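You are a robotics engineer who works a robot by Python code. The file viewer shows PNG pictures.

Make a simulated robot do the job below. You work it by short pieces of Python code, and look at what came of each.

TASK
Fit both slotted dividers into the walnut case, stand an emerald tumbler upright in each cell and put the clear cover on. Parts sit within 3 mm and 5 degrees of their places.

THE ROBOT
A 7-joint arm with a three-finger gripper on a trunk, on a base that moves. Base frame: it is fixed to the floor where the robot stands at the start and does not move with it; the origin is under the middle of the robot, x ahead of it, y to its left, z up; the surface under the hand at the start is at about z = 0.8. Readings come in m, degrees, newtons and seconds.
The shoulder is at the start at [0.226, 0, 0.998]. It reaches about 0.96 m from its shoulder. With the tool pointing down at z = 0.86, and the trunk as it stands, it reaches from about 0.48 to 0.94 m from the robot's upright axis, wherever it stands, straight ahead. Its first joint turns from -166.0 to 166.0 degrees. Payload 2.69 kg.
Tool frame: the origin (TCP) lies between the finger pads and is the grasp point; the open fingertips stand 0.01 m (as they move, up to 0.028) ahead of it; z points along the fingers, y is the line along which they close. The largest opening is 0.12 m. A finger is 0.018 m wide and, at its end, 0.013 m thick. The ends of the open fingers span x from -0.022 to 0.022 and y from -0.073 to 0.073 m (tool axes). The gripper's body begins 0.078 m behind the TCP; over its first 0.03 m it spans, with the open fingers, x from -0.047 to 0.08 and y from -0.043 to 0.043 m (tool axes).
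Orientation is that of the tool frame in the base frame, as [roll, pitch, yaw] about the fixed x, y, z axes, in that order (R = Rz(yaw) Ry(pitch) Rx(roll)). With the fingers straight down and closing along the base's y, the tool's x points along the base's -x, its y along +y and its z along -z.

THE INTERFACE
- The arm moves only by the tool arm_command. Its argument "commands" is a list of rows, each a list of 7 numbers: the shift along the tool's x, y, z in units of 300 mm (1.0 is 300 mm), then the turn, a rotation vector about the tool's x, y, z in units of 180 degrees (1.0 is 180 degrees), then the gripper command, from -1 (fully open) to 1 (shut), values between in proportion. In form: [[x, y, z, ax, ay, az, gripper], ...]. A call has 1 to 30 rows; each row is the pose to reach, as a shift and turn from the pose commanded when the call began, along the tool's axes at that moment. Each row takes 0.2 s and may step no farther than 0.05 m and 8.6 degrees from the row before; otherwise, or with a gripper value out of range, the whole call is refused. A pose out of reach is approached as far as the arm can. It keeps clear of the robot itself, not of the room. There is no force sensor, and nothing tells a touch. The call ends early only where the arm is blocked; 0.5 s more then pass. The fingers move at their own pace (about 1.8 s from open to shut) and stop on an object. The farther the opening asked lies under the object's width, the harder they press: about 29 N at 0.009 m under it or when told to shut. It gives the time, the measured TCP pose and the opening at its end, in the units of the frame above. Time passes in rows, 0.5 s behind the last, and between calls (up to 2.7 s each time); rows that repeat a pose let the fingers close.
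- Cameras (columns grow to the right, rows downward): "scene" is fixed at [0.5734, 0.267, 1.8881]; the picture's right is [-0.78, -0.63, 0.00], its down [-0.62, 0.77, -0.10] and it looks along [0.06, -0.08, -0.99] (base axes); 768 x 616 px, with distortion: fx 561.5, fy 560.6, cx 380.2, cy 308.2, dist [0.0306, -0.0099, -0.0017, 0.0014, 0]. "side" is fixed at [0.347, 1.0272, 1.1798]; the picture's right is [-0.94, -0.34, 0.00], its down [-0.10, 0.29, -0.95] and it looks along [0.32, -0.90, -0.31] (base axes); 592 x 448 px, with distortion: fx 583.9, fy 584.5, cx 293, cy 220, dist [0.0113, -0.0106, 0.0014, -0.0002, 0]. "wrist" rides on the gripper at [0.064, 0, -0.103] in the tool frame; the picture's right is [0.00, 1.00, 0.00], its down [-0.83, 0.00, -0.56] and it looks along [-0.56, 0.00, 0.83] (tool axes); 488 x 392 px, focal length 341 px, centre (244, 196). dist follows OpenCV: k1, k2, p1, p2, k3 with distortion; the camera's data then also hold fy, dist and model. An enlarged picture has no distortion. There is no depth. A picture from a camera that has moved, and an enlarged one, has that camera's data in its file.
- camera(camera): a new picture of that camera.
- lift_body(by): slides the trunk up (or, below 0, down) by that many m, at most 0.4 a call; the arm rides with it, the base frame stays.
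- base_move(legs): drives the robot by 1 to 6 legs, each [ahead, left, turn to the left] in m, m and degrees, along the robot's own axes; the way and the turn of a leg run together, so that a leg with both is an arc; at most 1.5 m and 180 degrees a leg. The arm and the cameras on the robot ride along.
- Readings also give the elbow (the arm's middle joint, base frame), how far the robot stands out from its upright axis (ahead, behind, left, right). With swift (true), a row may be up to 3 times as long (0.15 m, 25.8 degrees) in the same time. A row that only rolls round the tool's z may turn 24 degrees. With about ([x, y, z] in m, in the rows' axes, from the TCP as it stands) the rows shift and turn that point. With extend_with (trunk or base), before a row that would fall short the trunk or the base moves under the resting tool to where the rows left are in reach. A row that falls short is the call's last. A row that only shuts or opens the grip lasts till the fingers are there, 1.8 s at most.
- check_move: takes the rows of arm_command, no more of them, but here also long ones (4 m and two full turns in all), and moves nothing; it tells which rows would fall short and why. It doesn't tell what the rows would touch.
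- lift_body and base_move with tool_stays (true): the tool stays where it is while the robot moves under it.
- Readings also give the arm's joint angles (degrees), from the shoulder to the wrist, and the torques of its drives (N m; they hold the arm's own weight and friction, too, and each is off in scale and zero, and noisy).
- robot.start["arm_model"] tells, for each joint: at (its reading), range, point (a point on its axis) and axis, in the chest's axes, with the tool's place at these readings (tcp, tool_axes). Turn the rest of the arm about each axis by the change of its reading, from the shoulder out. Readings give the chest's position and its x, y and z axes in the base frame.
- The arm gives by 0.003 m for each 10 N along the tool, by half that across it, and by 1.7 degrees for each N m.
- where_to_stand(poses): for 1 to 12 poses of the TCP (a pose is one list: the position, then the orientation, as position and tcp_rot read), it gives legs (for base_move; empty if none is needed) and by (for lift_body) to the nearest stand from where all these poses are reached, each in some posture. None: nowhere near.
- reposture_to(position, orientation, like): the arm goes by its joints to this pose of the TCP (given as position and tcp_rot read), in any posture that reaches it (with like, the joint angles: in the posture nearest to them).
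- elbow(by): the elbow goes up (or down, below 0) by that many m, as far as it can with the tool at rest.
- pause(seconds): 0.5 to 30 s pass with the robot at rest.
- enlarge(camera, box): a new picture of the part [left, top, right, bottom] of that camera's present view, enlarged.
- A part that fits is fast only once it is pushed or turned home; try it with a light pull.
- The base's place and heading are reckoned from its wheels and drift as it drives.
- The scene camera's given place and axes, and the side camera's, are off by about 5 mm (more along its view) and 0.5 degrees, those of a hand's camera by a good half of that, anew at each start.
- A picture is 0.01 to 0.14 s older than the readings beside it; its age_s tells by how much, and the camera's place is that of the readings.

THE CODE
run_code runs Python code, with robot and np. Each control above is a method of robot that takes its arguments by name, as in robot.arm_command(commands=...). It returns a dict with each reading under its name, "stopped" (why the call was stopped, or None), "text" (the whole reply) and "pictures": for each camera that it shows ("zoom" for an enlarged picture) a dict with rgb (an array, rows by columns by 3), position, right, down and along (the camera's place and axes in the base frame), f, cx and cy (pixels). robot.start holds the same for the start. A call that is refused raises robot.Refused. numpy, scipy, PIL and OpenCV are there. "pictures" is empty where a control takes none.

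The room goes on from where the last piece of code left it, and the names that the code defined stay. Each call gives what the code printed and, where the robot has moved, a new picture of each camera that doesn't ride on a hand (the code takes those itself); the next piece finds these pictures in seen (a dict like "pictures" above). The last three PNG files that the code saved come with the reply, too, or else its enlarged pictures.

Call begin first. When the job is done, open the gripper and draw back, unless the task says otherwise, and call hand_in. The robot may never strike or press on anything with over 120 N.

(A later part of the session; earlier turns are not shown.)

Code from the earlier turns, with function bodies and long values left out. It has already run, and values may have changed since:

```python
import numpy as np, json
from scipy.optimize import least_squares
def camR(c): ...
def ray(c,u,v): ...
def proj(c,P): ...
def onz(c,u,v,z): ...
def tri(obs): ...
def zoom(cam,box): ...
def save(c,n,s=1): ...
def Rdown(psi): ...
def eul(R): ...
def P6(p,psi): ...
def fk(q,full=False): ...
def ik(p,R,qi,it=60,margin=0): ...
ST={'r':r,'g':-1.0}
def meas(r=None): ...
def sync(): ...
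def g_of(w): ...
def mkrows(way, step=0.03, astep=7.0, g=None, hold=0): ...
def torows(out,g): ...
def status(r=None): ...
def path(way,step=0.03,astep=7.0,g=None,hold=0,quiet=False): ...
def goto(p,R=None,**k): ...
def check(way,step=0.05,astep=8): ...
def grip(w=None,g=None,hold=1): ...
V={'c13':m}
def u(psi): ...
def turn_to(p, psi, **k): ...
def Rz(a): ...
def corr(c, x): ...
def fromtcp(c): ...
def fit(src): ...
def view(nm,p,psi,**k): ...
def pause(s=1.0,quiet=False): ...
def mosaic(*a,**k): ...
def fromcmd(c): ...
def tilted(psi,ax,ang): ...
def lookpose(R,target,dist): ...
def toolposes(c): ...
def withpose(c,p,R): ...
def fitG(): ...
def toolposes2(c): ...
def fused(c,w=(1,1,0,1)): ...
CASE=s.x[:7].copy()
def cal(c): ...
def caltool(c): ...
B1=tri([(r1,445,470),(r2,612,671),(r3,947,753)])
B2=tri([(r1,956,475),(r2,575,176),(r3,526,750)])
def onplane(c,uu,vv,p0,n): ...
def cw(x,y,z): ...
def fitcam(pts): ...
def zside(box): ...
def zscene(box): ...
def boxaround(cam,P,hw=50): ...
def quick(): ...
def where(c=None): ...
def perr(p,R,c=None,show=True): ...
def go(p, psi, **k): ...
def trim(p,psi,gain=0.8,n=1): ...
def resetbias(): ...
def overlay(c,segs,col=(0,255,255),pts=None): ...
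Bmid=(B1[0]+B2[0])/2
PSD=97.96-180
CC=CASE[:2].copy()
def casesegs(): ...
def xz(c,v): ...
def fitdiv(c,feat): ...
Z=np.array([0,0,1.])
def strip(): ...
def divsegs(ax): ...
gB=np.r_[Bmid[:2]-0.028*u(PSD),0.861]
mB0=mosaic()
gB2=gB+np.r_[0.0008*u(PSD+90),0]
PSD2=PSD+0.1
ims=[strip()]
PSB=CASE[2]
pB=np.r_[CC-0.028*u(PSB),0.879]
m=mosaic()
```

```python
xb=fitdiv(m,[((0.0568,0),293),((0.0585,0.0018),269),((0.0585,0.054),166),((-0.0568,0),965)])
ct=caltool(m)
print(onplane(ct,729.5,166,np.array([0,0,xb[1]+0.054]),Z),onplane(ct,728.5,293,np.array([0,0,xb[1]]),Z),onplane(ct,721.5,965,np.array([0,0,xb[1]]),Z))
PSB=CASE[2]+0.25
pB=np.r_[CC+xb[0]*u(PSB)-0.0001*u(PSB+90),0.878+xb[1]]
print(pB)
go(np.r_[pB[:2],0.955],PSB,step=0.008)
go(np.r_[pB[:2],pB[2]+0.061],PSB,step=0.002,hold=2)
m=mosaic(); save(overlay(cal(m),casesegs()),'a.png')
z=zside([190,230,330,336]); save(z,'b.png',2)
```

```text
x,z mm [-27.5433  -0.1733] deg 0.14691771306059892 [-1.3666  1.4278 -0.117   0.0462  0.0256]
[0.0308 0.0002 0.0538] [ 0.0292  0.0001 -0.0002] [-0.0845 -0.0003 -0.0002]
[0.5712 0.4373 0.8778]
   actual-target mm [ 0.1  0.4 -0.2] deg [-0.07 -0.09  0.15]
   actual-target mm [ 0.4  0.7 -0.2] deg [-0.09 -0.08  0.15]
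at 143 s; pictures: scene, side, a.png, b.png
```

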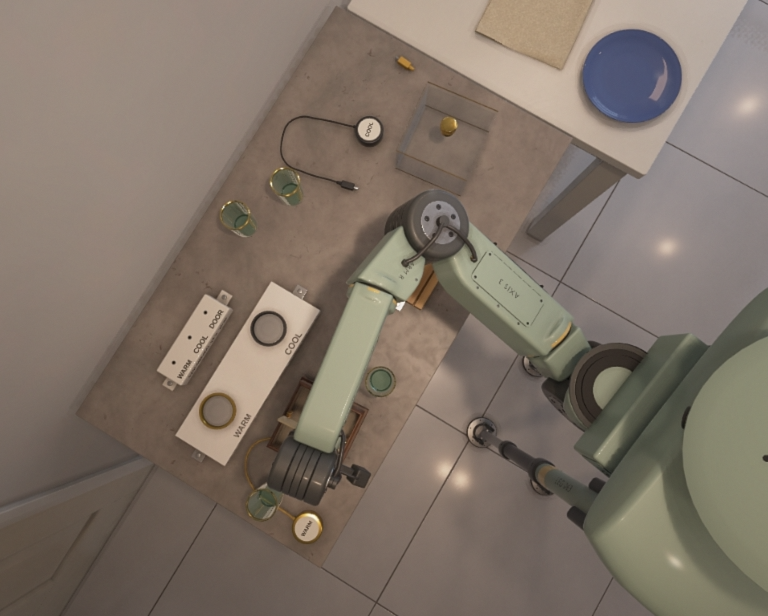

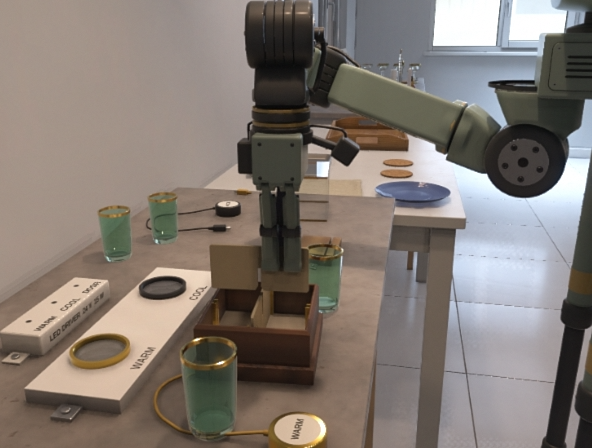

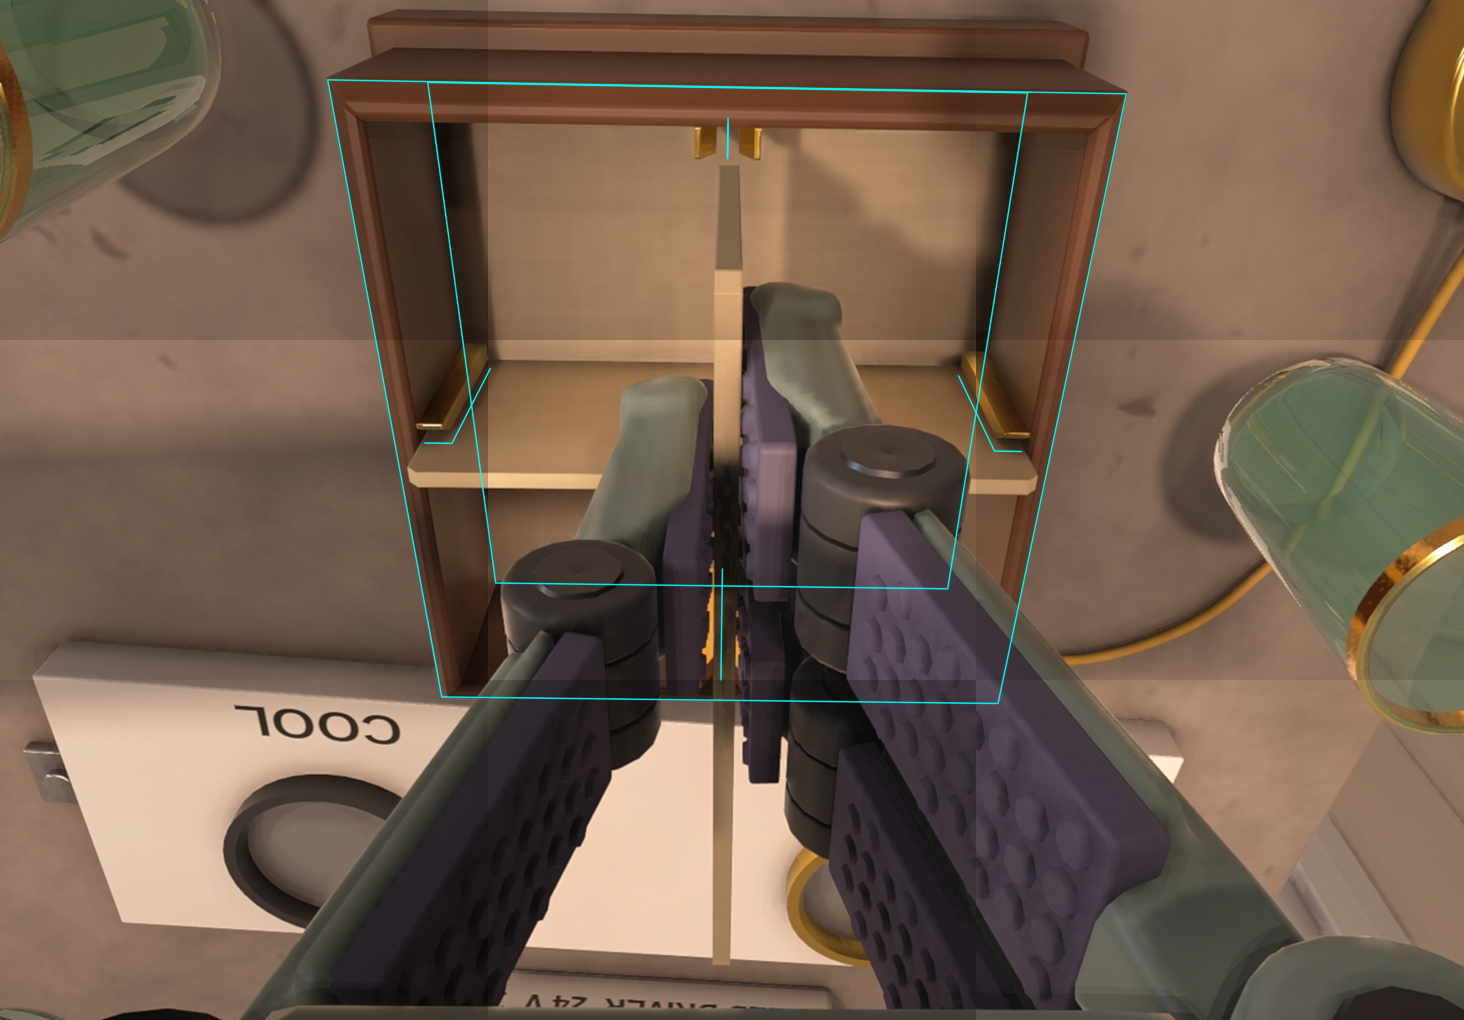

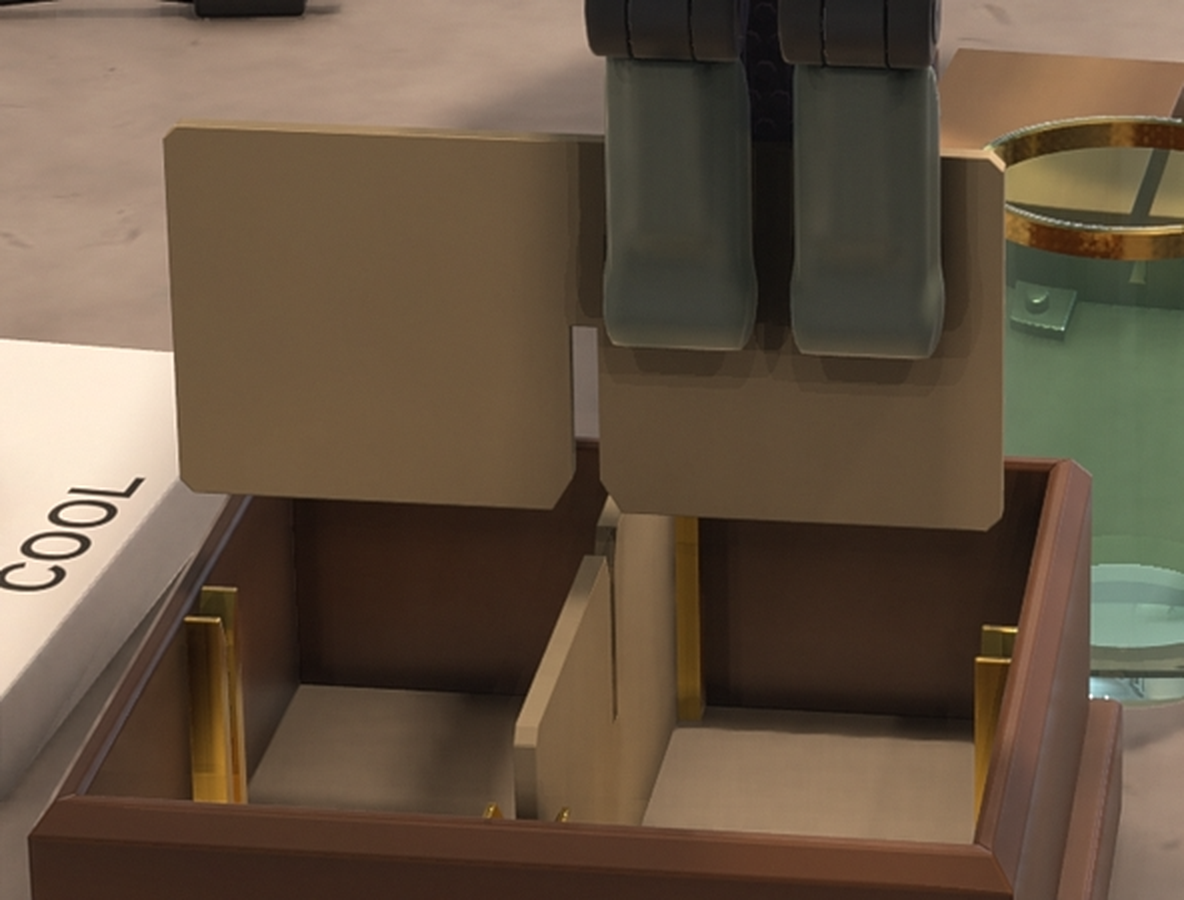

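```python
pB[:2]+= -0.0011*u(PSB)-0.0003*u(PSB+90)
go(np.r_[pB[:2],pB[2]+0.060],PSB,step=0.001,hold=2)
z1=zside([230,260,310,320])
go(np.r_[pB[:2],pB[2]+0.052],PSB,step=0.001,hold=2); print(ST['r']['joint torques'])
z2=zside([190,240,330,346]); save(z1,'a.png',1.5); save(z2,'b.png',2)
m=mosaic(); save(overlay(cal(m),casesegs()),'c.png')
```

```text
actual-target mm [ 0.2 -0.3 -0.9] deg [-0.07 -0.06  0.19]
   actual-target mm [-0.2  0.6 -0.8] deg [-0.06 -0.06  0.16]
[0.16, 10.99, 5.81, -1.6, -0.01, -0.03, 0.08]
at 146 s; pictures: scene, side, a.png, b.png, c.png
```

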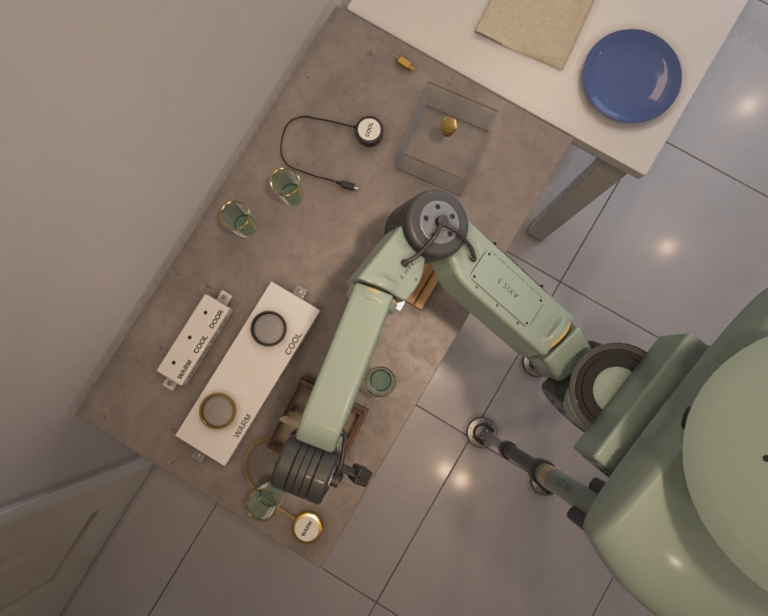

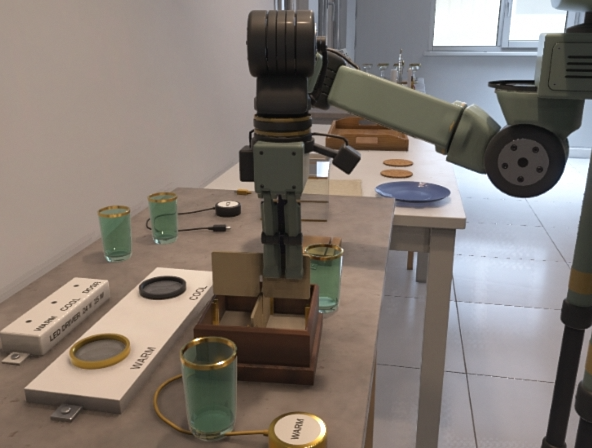

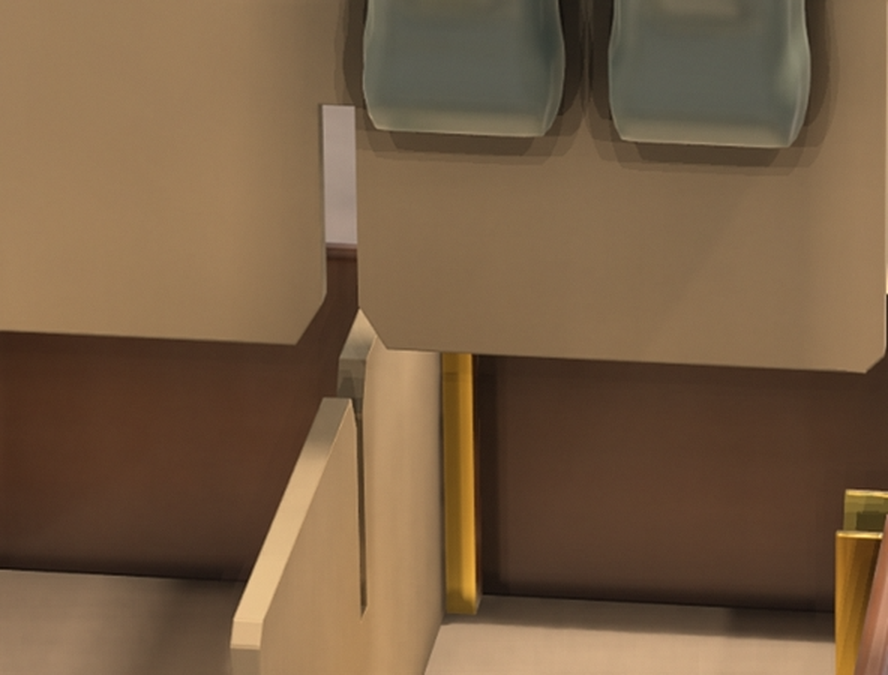

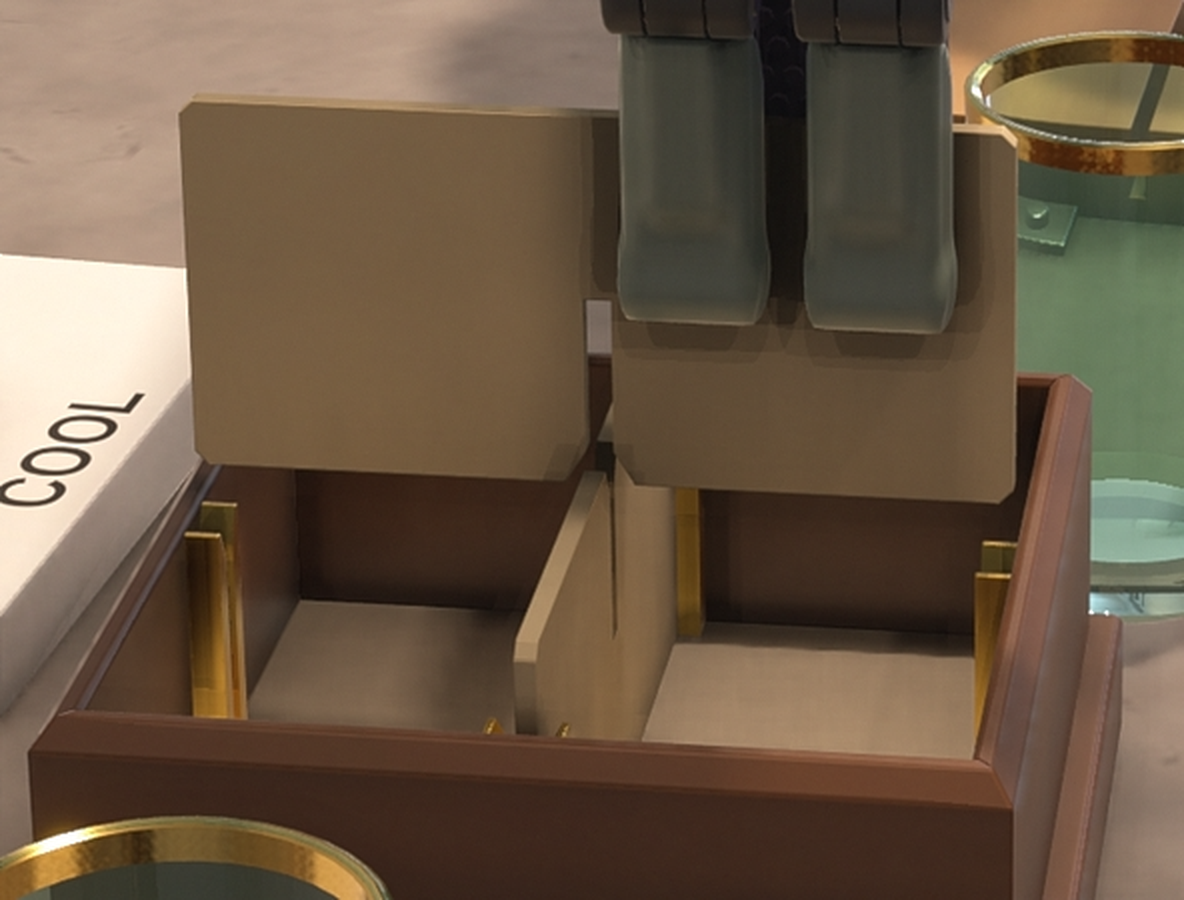

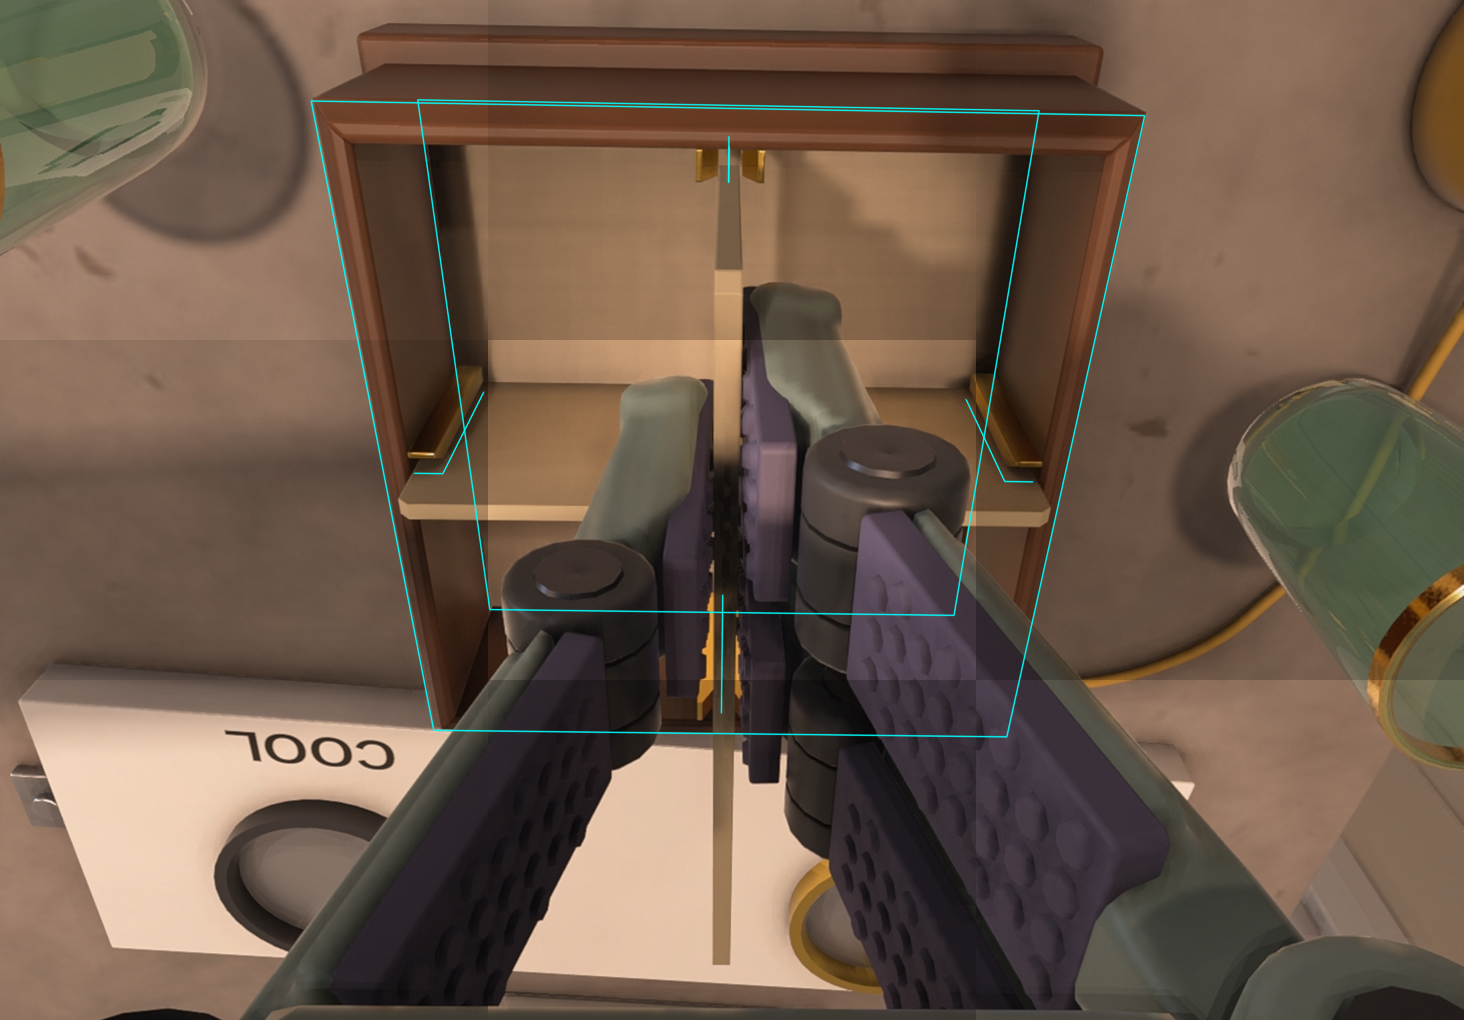

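```python
ims=[];zs_=[]
for dz in (0.042,0.033,0.022):
    e,a=go(np.r_[pB[:2],pB[2]+dz],PSB,step=0.0012,hold=2); print(ST['r']['joint torques'])
    ims.append(strip()); zs_.append(zside([190,240,330,346])['rgb'])
    if e[2]>0.002: break
save(np.hstack(ims),'a.png',1.3); save(np.hstack(zs_),'b.png')
```

```text
actual-target mm [ 0.2 -0.5 -0.9] deg [-0.05 -0.06  0.21]
[0.05, 11.4, 5.98, -1.39, 0.02, 0.0, 0.11]
   actual-target mm [-0.3  0.2 -0.6] deg [-0.09 -0.06  0.19]
[0.09, 11.06, 5.54, -1.11, -0.01, 0.03, 0.05]
   actual-target mm [0.4 0.2 0.1] deg [-0.03 -0.07  0.2 ]
[-0.22, 11.18, 5.73, -1.33, -0.07, 0.0, 0.01]
at 152 s; pictures: scene, side, a.png, b.png
```

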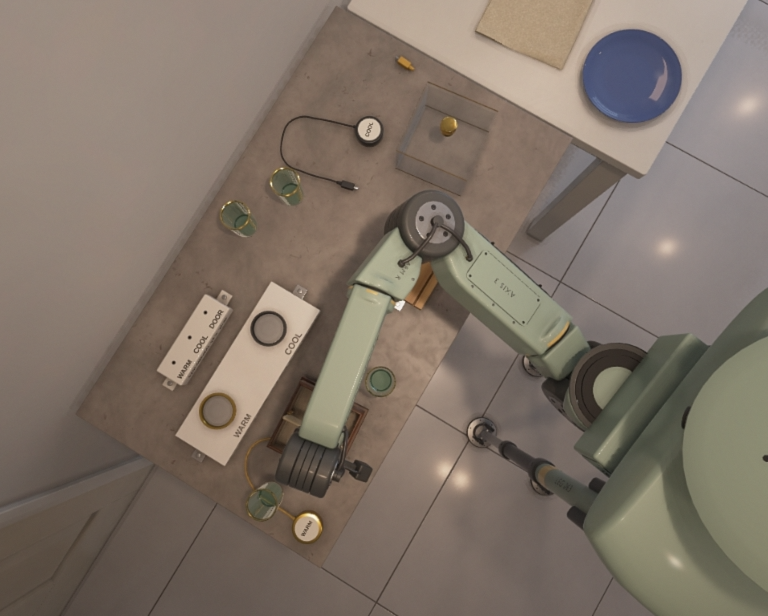

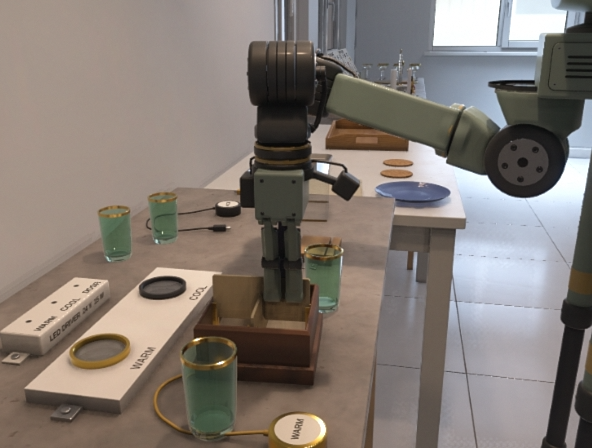

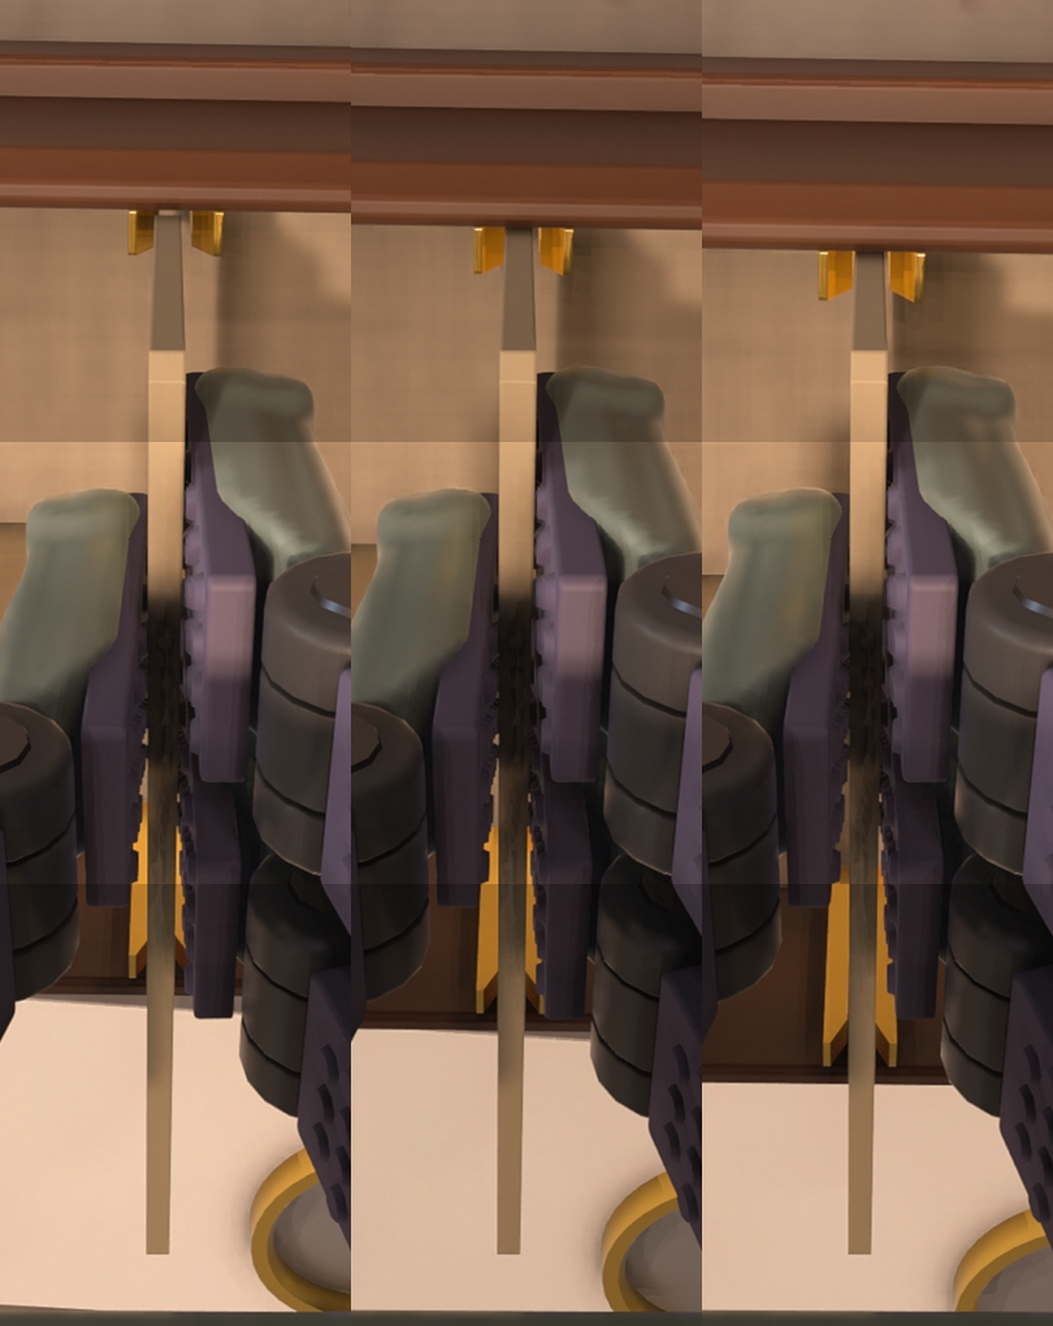

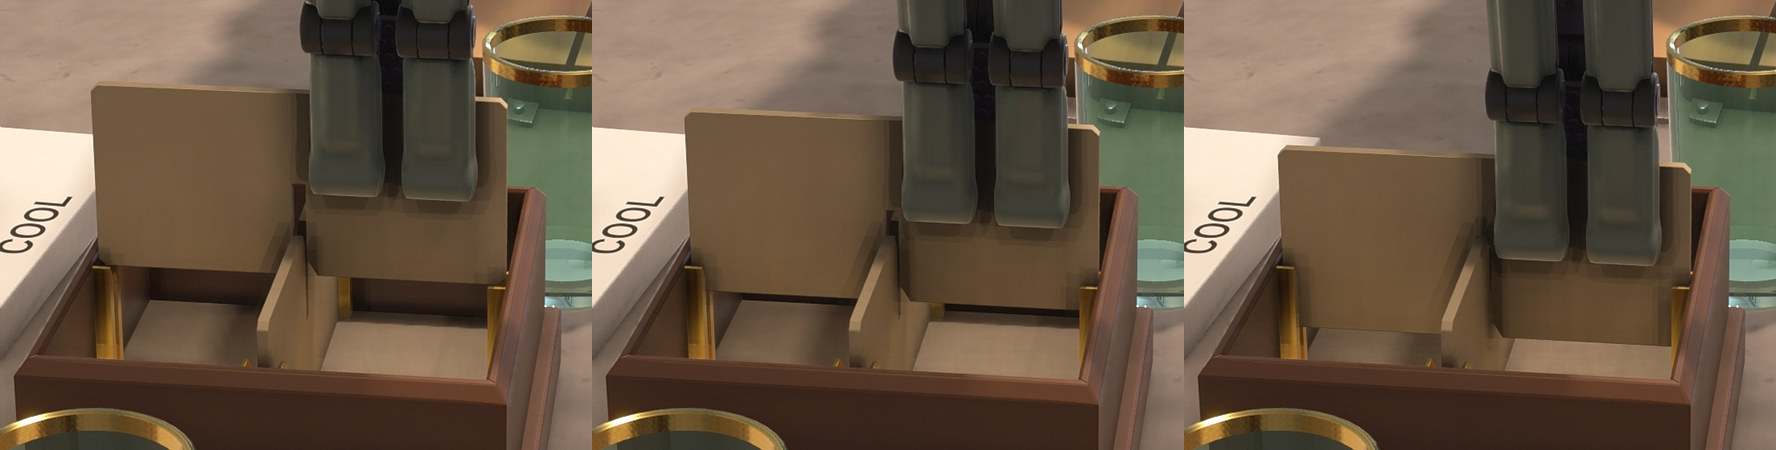

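```python
ims=[];zs_=[]
for dz in (0.011,0.002,-0.001):
    e,a=go(np.r_[pB[:2],pB[2]+dz],PSB,step=0.0012,hold=2); print(ST['r']['joint torques'])
    ims.append(strip()); zs_.append(zside([190,240,330,346])['rgb'])
    if e[2]>0.002: break
save(np.hstack(ims),'a.png',1.3); save(np.hstack(zs_),'b.png')
```

```text
actual-target mm [ 0.3  0.4 -0.6] deg [-0.08 -0.06  0.13]
[0.05, 11.05, 6.18, -1.1, 0.08, 0.0, 0.06]
   actual-target mm [ 0.5  0.  -0.1] deg [-0.06 -0.07  0.14]
[0.11, 11.66, 6.13, -0.78, 0.0, 0.0, 0.04]
   actual-target mm [-0.7  1.1 -0.4] deg [-0.15 -0.01  0.15]
[-0.46, 10.74, 5.54, -0.38, 0.47, -0.5, 0.07]
at 158 s; pictures: scene, side, a.png, b.png
```

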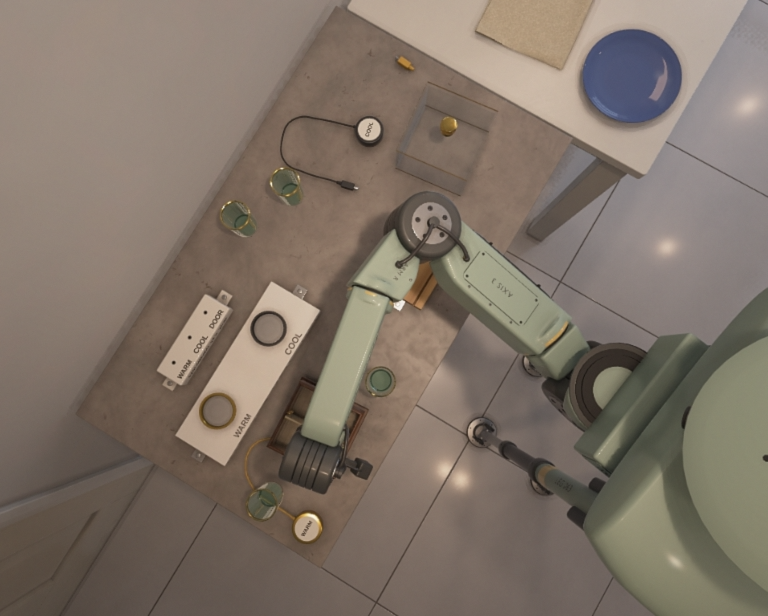

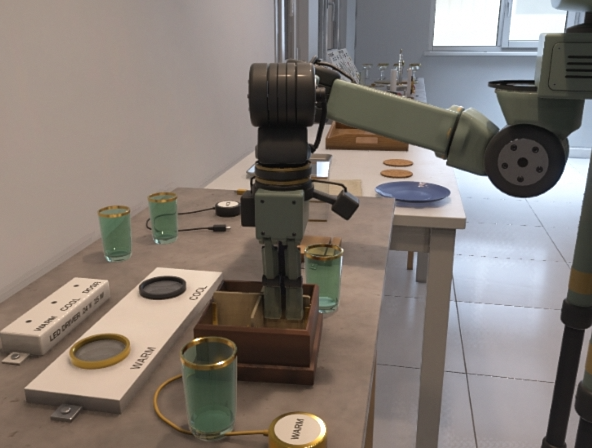

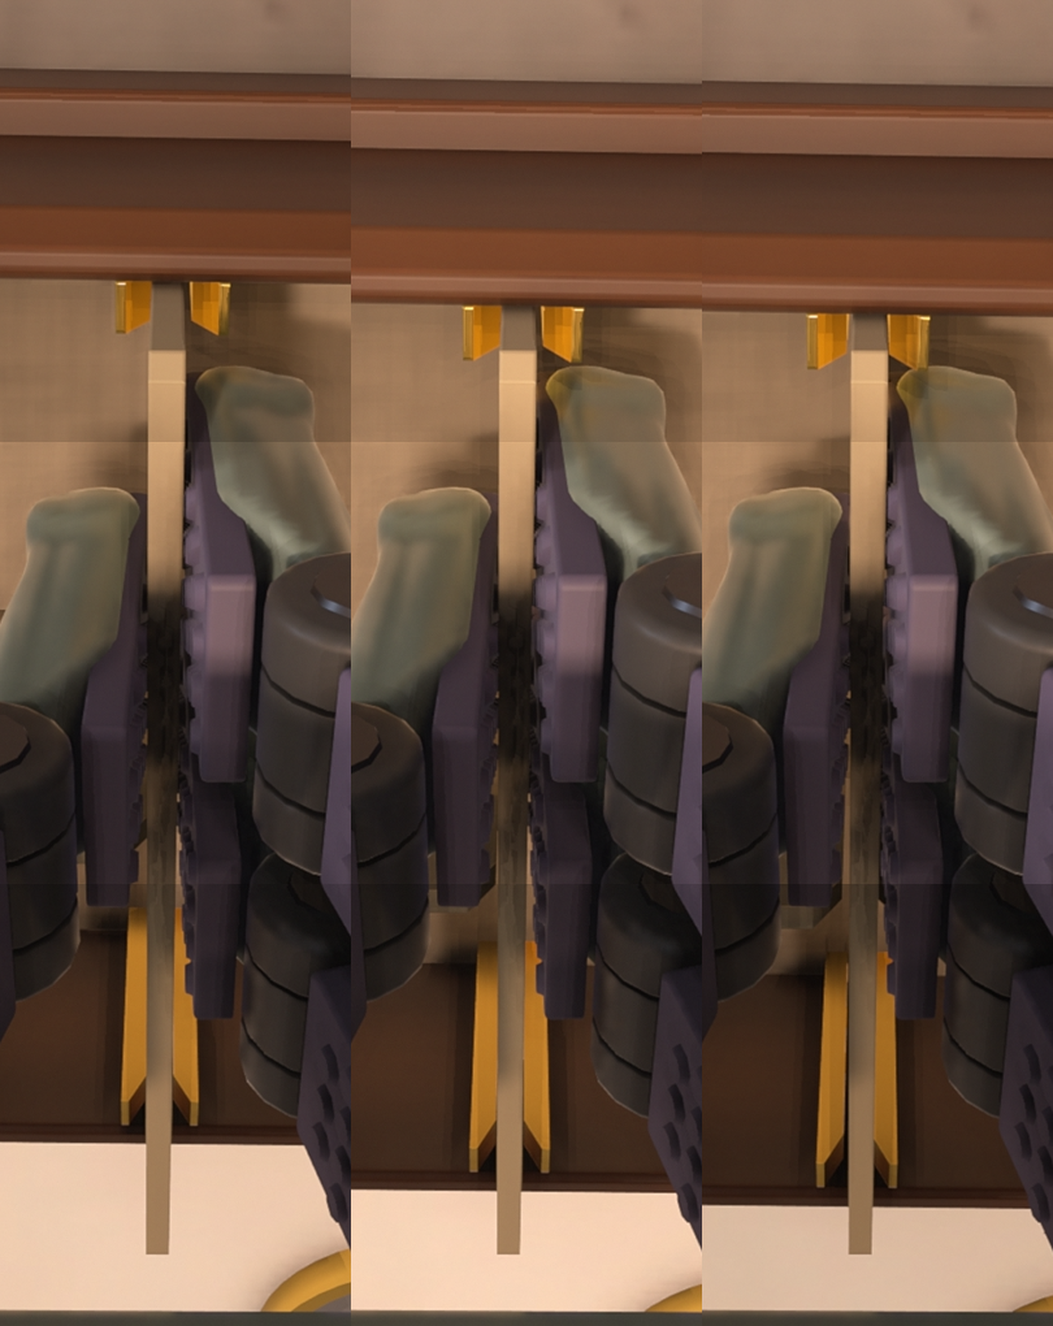

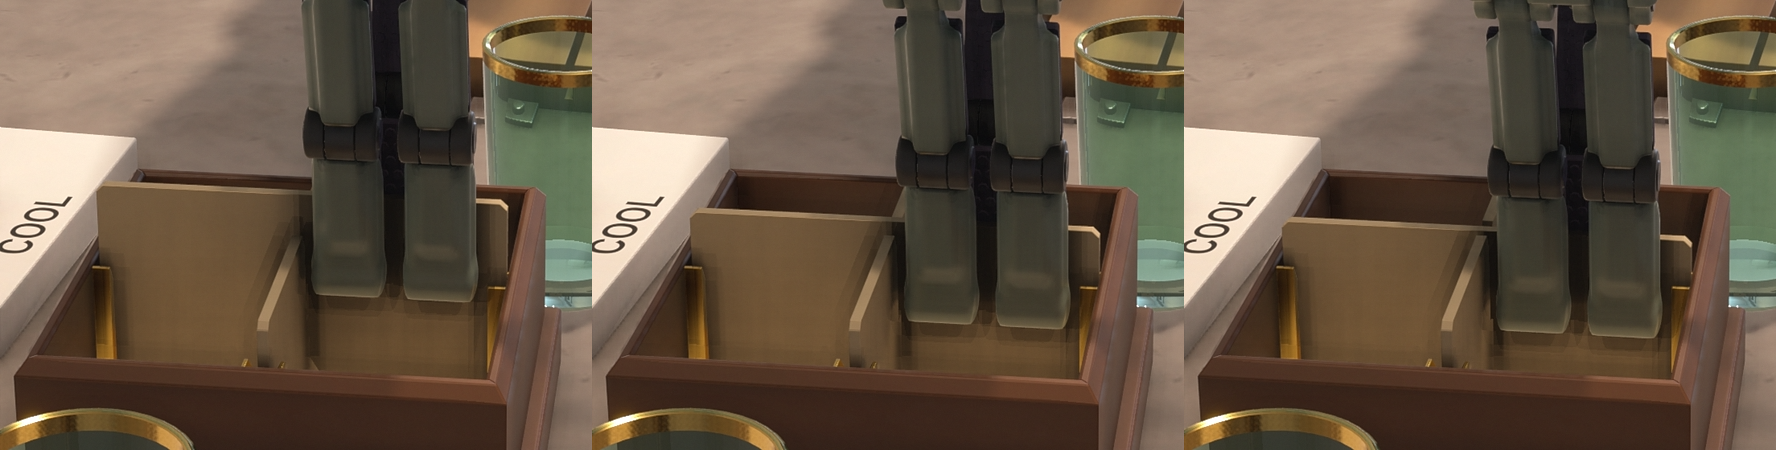

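```python
go(np.r_[pB[:2],pB[2]-0.0022],PSB,step=0.001,hold=2); print(ST['r']['joint torques'])
go(np.r_[pB[:2],pB[2]-0.0005],PSB,step=0.001,hold=1)
grip(0.018,hold=2)
go(np.r_[pB[:2],0.925],PSB,step=0.005)
go(np.r_[CC-0.04*u(PSB),0.96],PSB)
grip(0.12)
m=mosaic(); V['e2']=m
save(overlay(cal(m),casesegs()[:2]+divsegs('y')+divsegs('x')),'a.png')
z=zside([190,260,330,366]); save(z,'b.png',2)
```

```text
actual-target mm [-0.6  1.1  0.8] deg [-0.11  0.05  0.15]
[-0.34, 10.5, 5.24, -0.01, 0.24, -0.3, 0.02]
   actual-target mm [-0.6  1.1 -0.7] deg [-0.11  0.03  0.16]
t 160.7 p [0.5691 0.4384 0.8763] rot [-179.9, -0.1, -167.1] w 0.018 err mm [-1.1  1.7 -2.5] deg [-0.12  0.08  0.07] q [7.5, 102.3, -80.0, 115.5, -74.6, 93.5, -83.6] stop None
   actual-target mm [-0.2  0.5 -0.3] deg [-0.08 -0.01  0.16]
   actual-target mm [-0.3 -1.2 -0.8] deg [-0.08 -0.05  0.15]
t 165.9 p [0.5589 0.4333 0.9595] rot [-179.9, 0.0, -167.1] w 0.1195 err mm [-0.1 -1.3 -2. ] deg [-0.1  -0.02  0.07] q [7.1, 108.1, -71.5, 111.7, -66.1, 99.6, -83.5] stop None
at 166 s; pictures: scene, side, a.png, b.png
```

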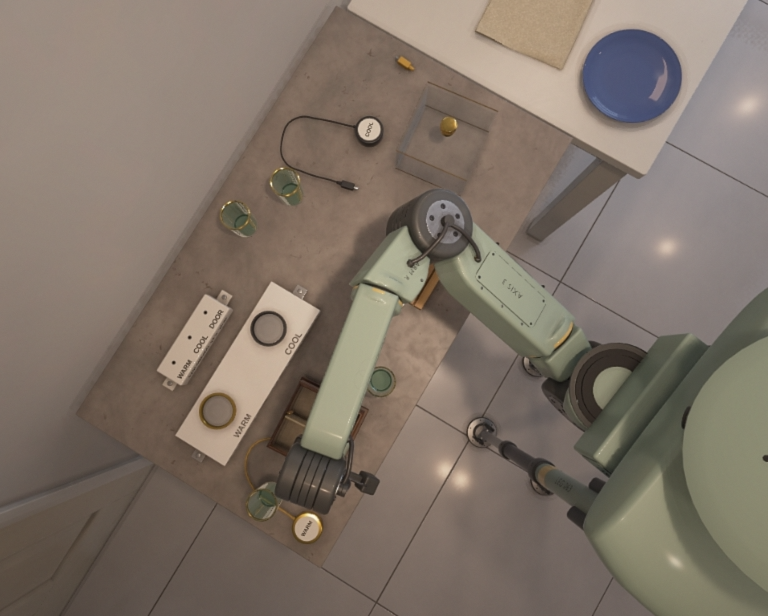

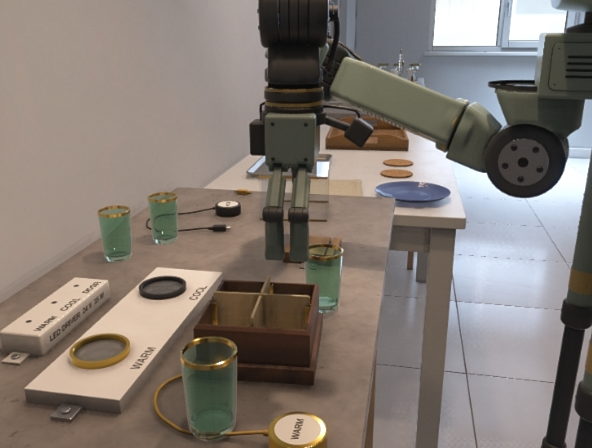

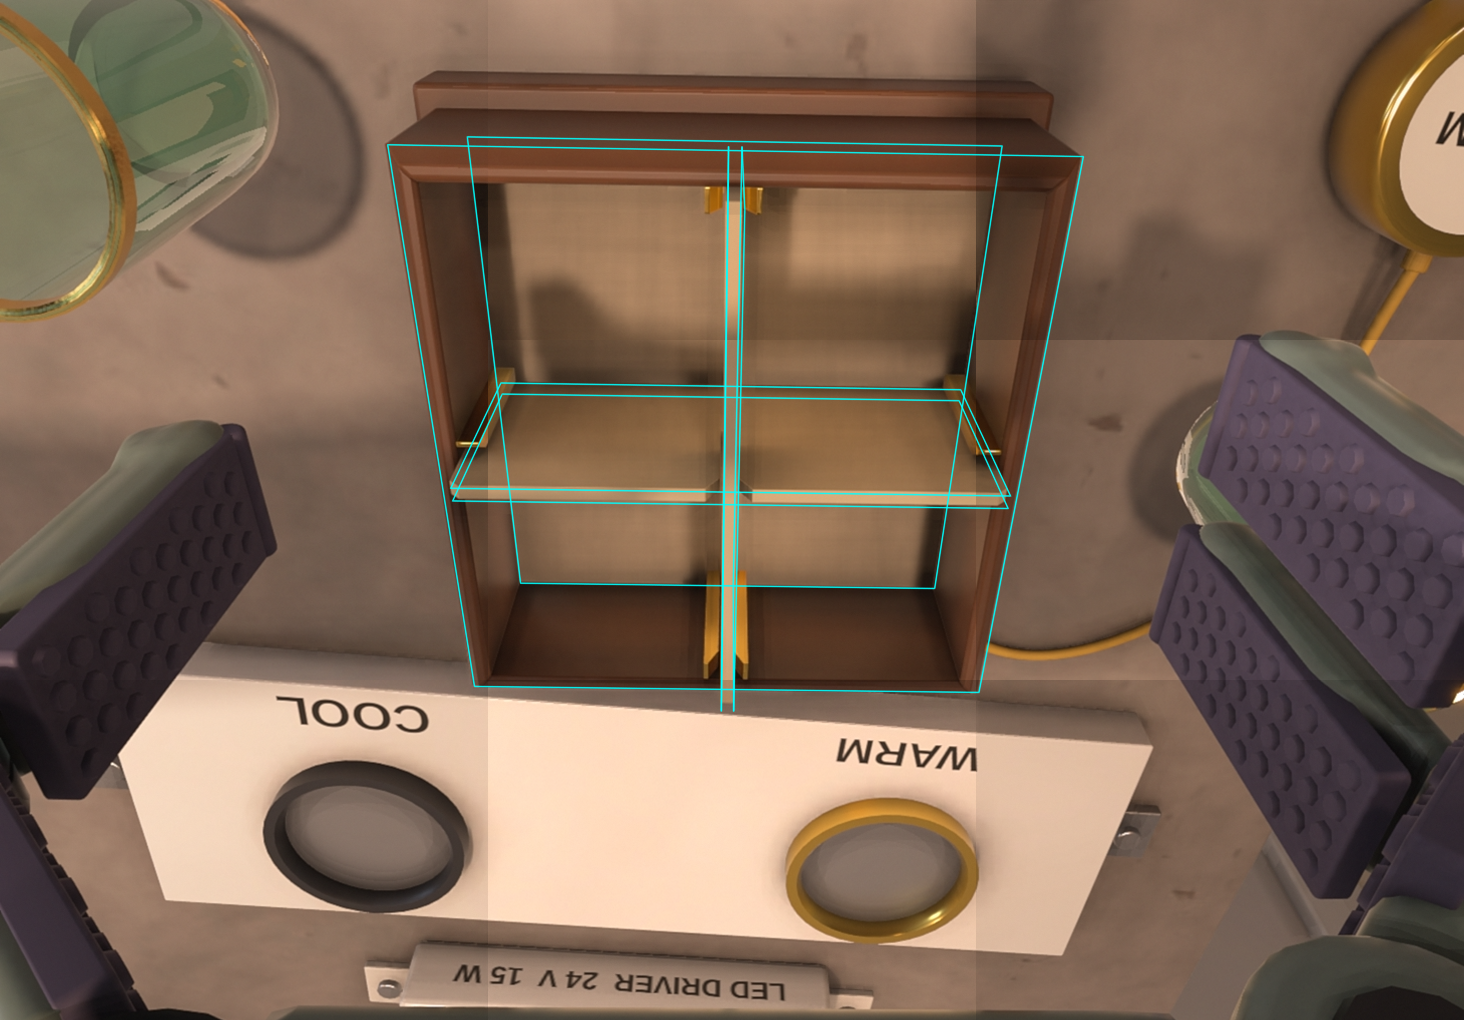

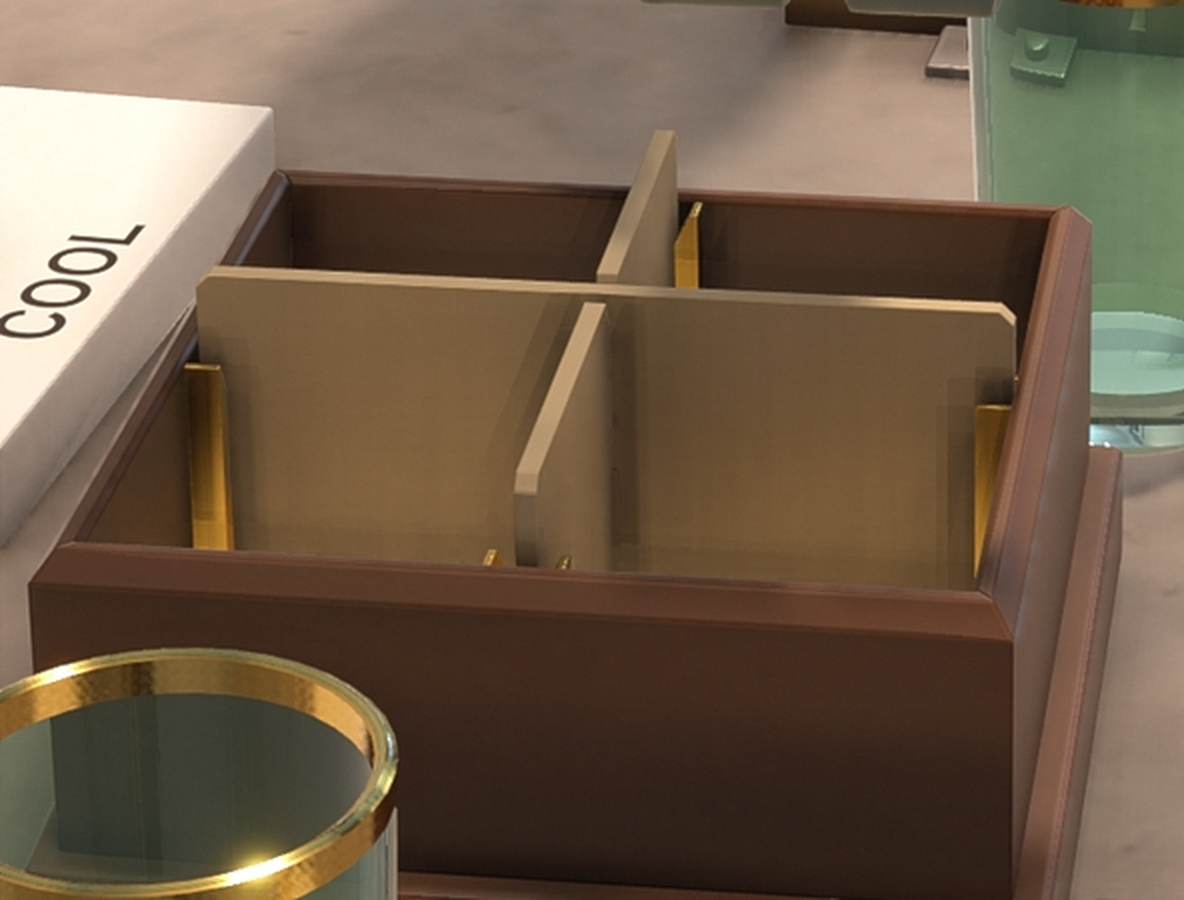

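```python
TH=np.linspace(0,2*np.pi,181)
def circ(x,y,z,r): return np.c_[x+r*np.cos(TH),y+r*np.sin(TH),np.full(len(TH),z)]
def bbox(c,x,y,z,r,h=0.004):
    q=proj(c,np.vstack([circ(x,y,z,r),circ(x,y,z-h,r)])); return np.r_[q[:,0].min(),q[:,0].max(),q[:,1].min(),q[:,1].max()]
def fitrim(views,x0,fix=None,h=0.004):
    def res(x):
        z,r=(x[2],x[3]) if fix is None else fix
        o=[]
        for c,bb in views:
            b=bbox(c,x[0],x[1],z,r,h); o+=[b[i]-bb[i] for i in range(4) if bb[i] is not None]
        return o
    s=least_squares(res,x0 if fix is None else x0[:2],x_scale=0.001); print(s.x,np.round(s.fun,1)); return s.x
T1=fitrim([(cal(V['t1']),(67,305,72,313)),(cal(V['c-77']),(421,606,723,861)),(cal(V['d4']),(333,559,854,1008)),(cal(V['t2']),(101,282,111,333)),(cal(V['d2']),(788,992,892,None))],[0.563,0.303,0.882,0.025])
T2=fitrim([(cal(V['c93']),(632,799,828,950)),(cal(V['d3']),(545,852,15,340))],[0.589,0.594,0.882,0.025])
ims=[]
for n,T in (('t2',T1),('d4',T1),('c93',T2)):
    c=cal(V[n]); im=overlay(c,[circ(T[0],T[1],T[2],T[3]),circ(T[0],T[1],T[2]-0.004,T[3]),circ(T[0],T[1],0.799,0.021)])
    q=proj(c,[T[0],T[1],0.845])[0].astype(int); x0=int(np.clip(q[0]-220,0,1024)); y0=int(np.clip(q[1]-220,0,580)); ims.append(im[y0:y0+440,x0:x0+440])
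save(np.hstack(ims),'a.png',1.4)
z=zside([160,320,260,448]); save(overlay(z,[circ(T2[0],T2[1],T2[2],T2[3]),circ(T2[0],T2[1],0.799,0.021)]),'b.png',2)
```

```text
[0.5616 0.3024 0.8867 0.027 ] [ 2.1  1.1  1.9  2.4  0.9 -0.6 -1.8 -0.9 -1.5 -2.1 -0.3 -0.3 -2.4 -3.8
 -2.2  0.2  1.6  1.1 -0.8]
[0.5886 0.5963 0.8873 0.027 ] [ 1.5  1.8  0.6 -0.7  0.6  1.2  0.3  0. ]
at 166 s; pictures: a.png, b.png
```

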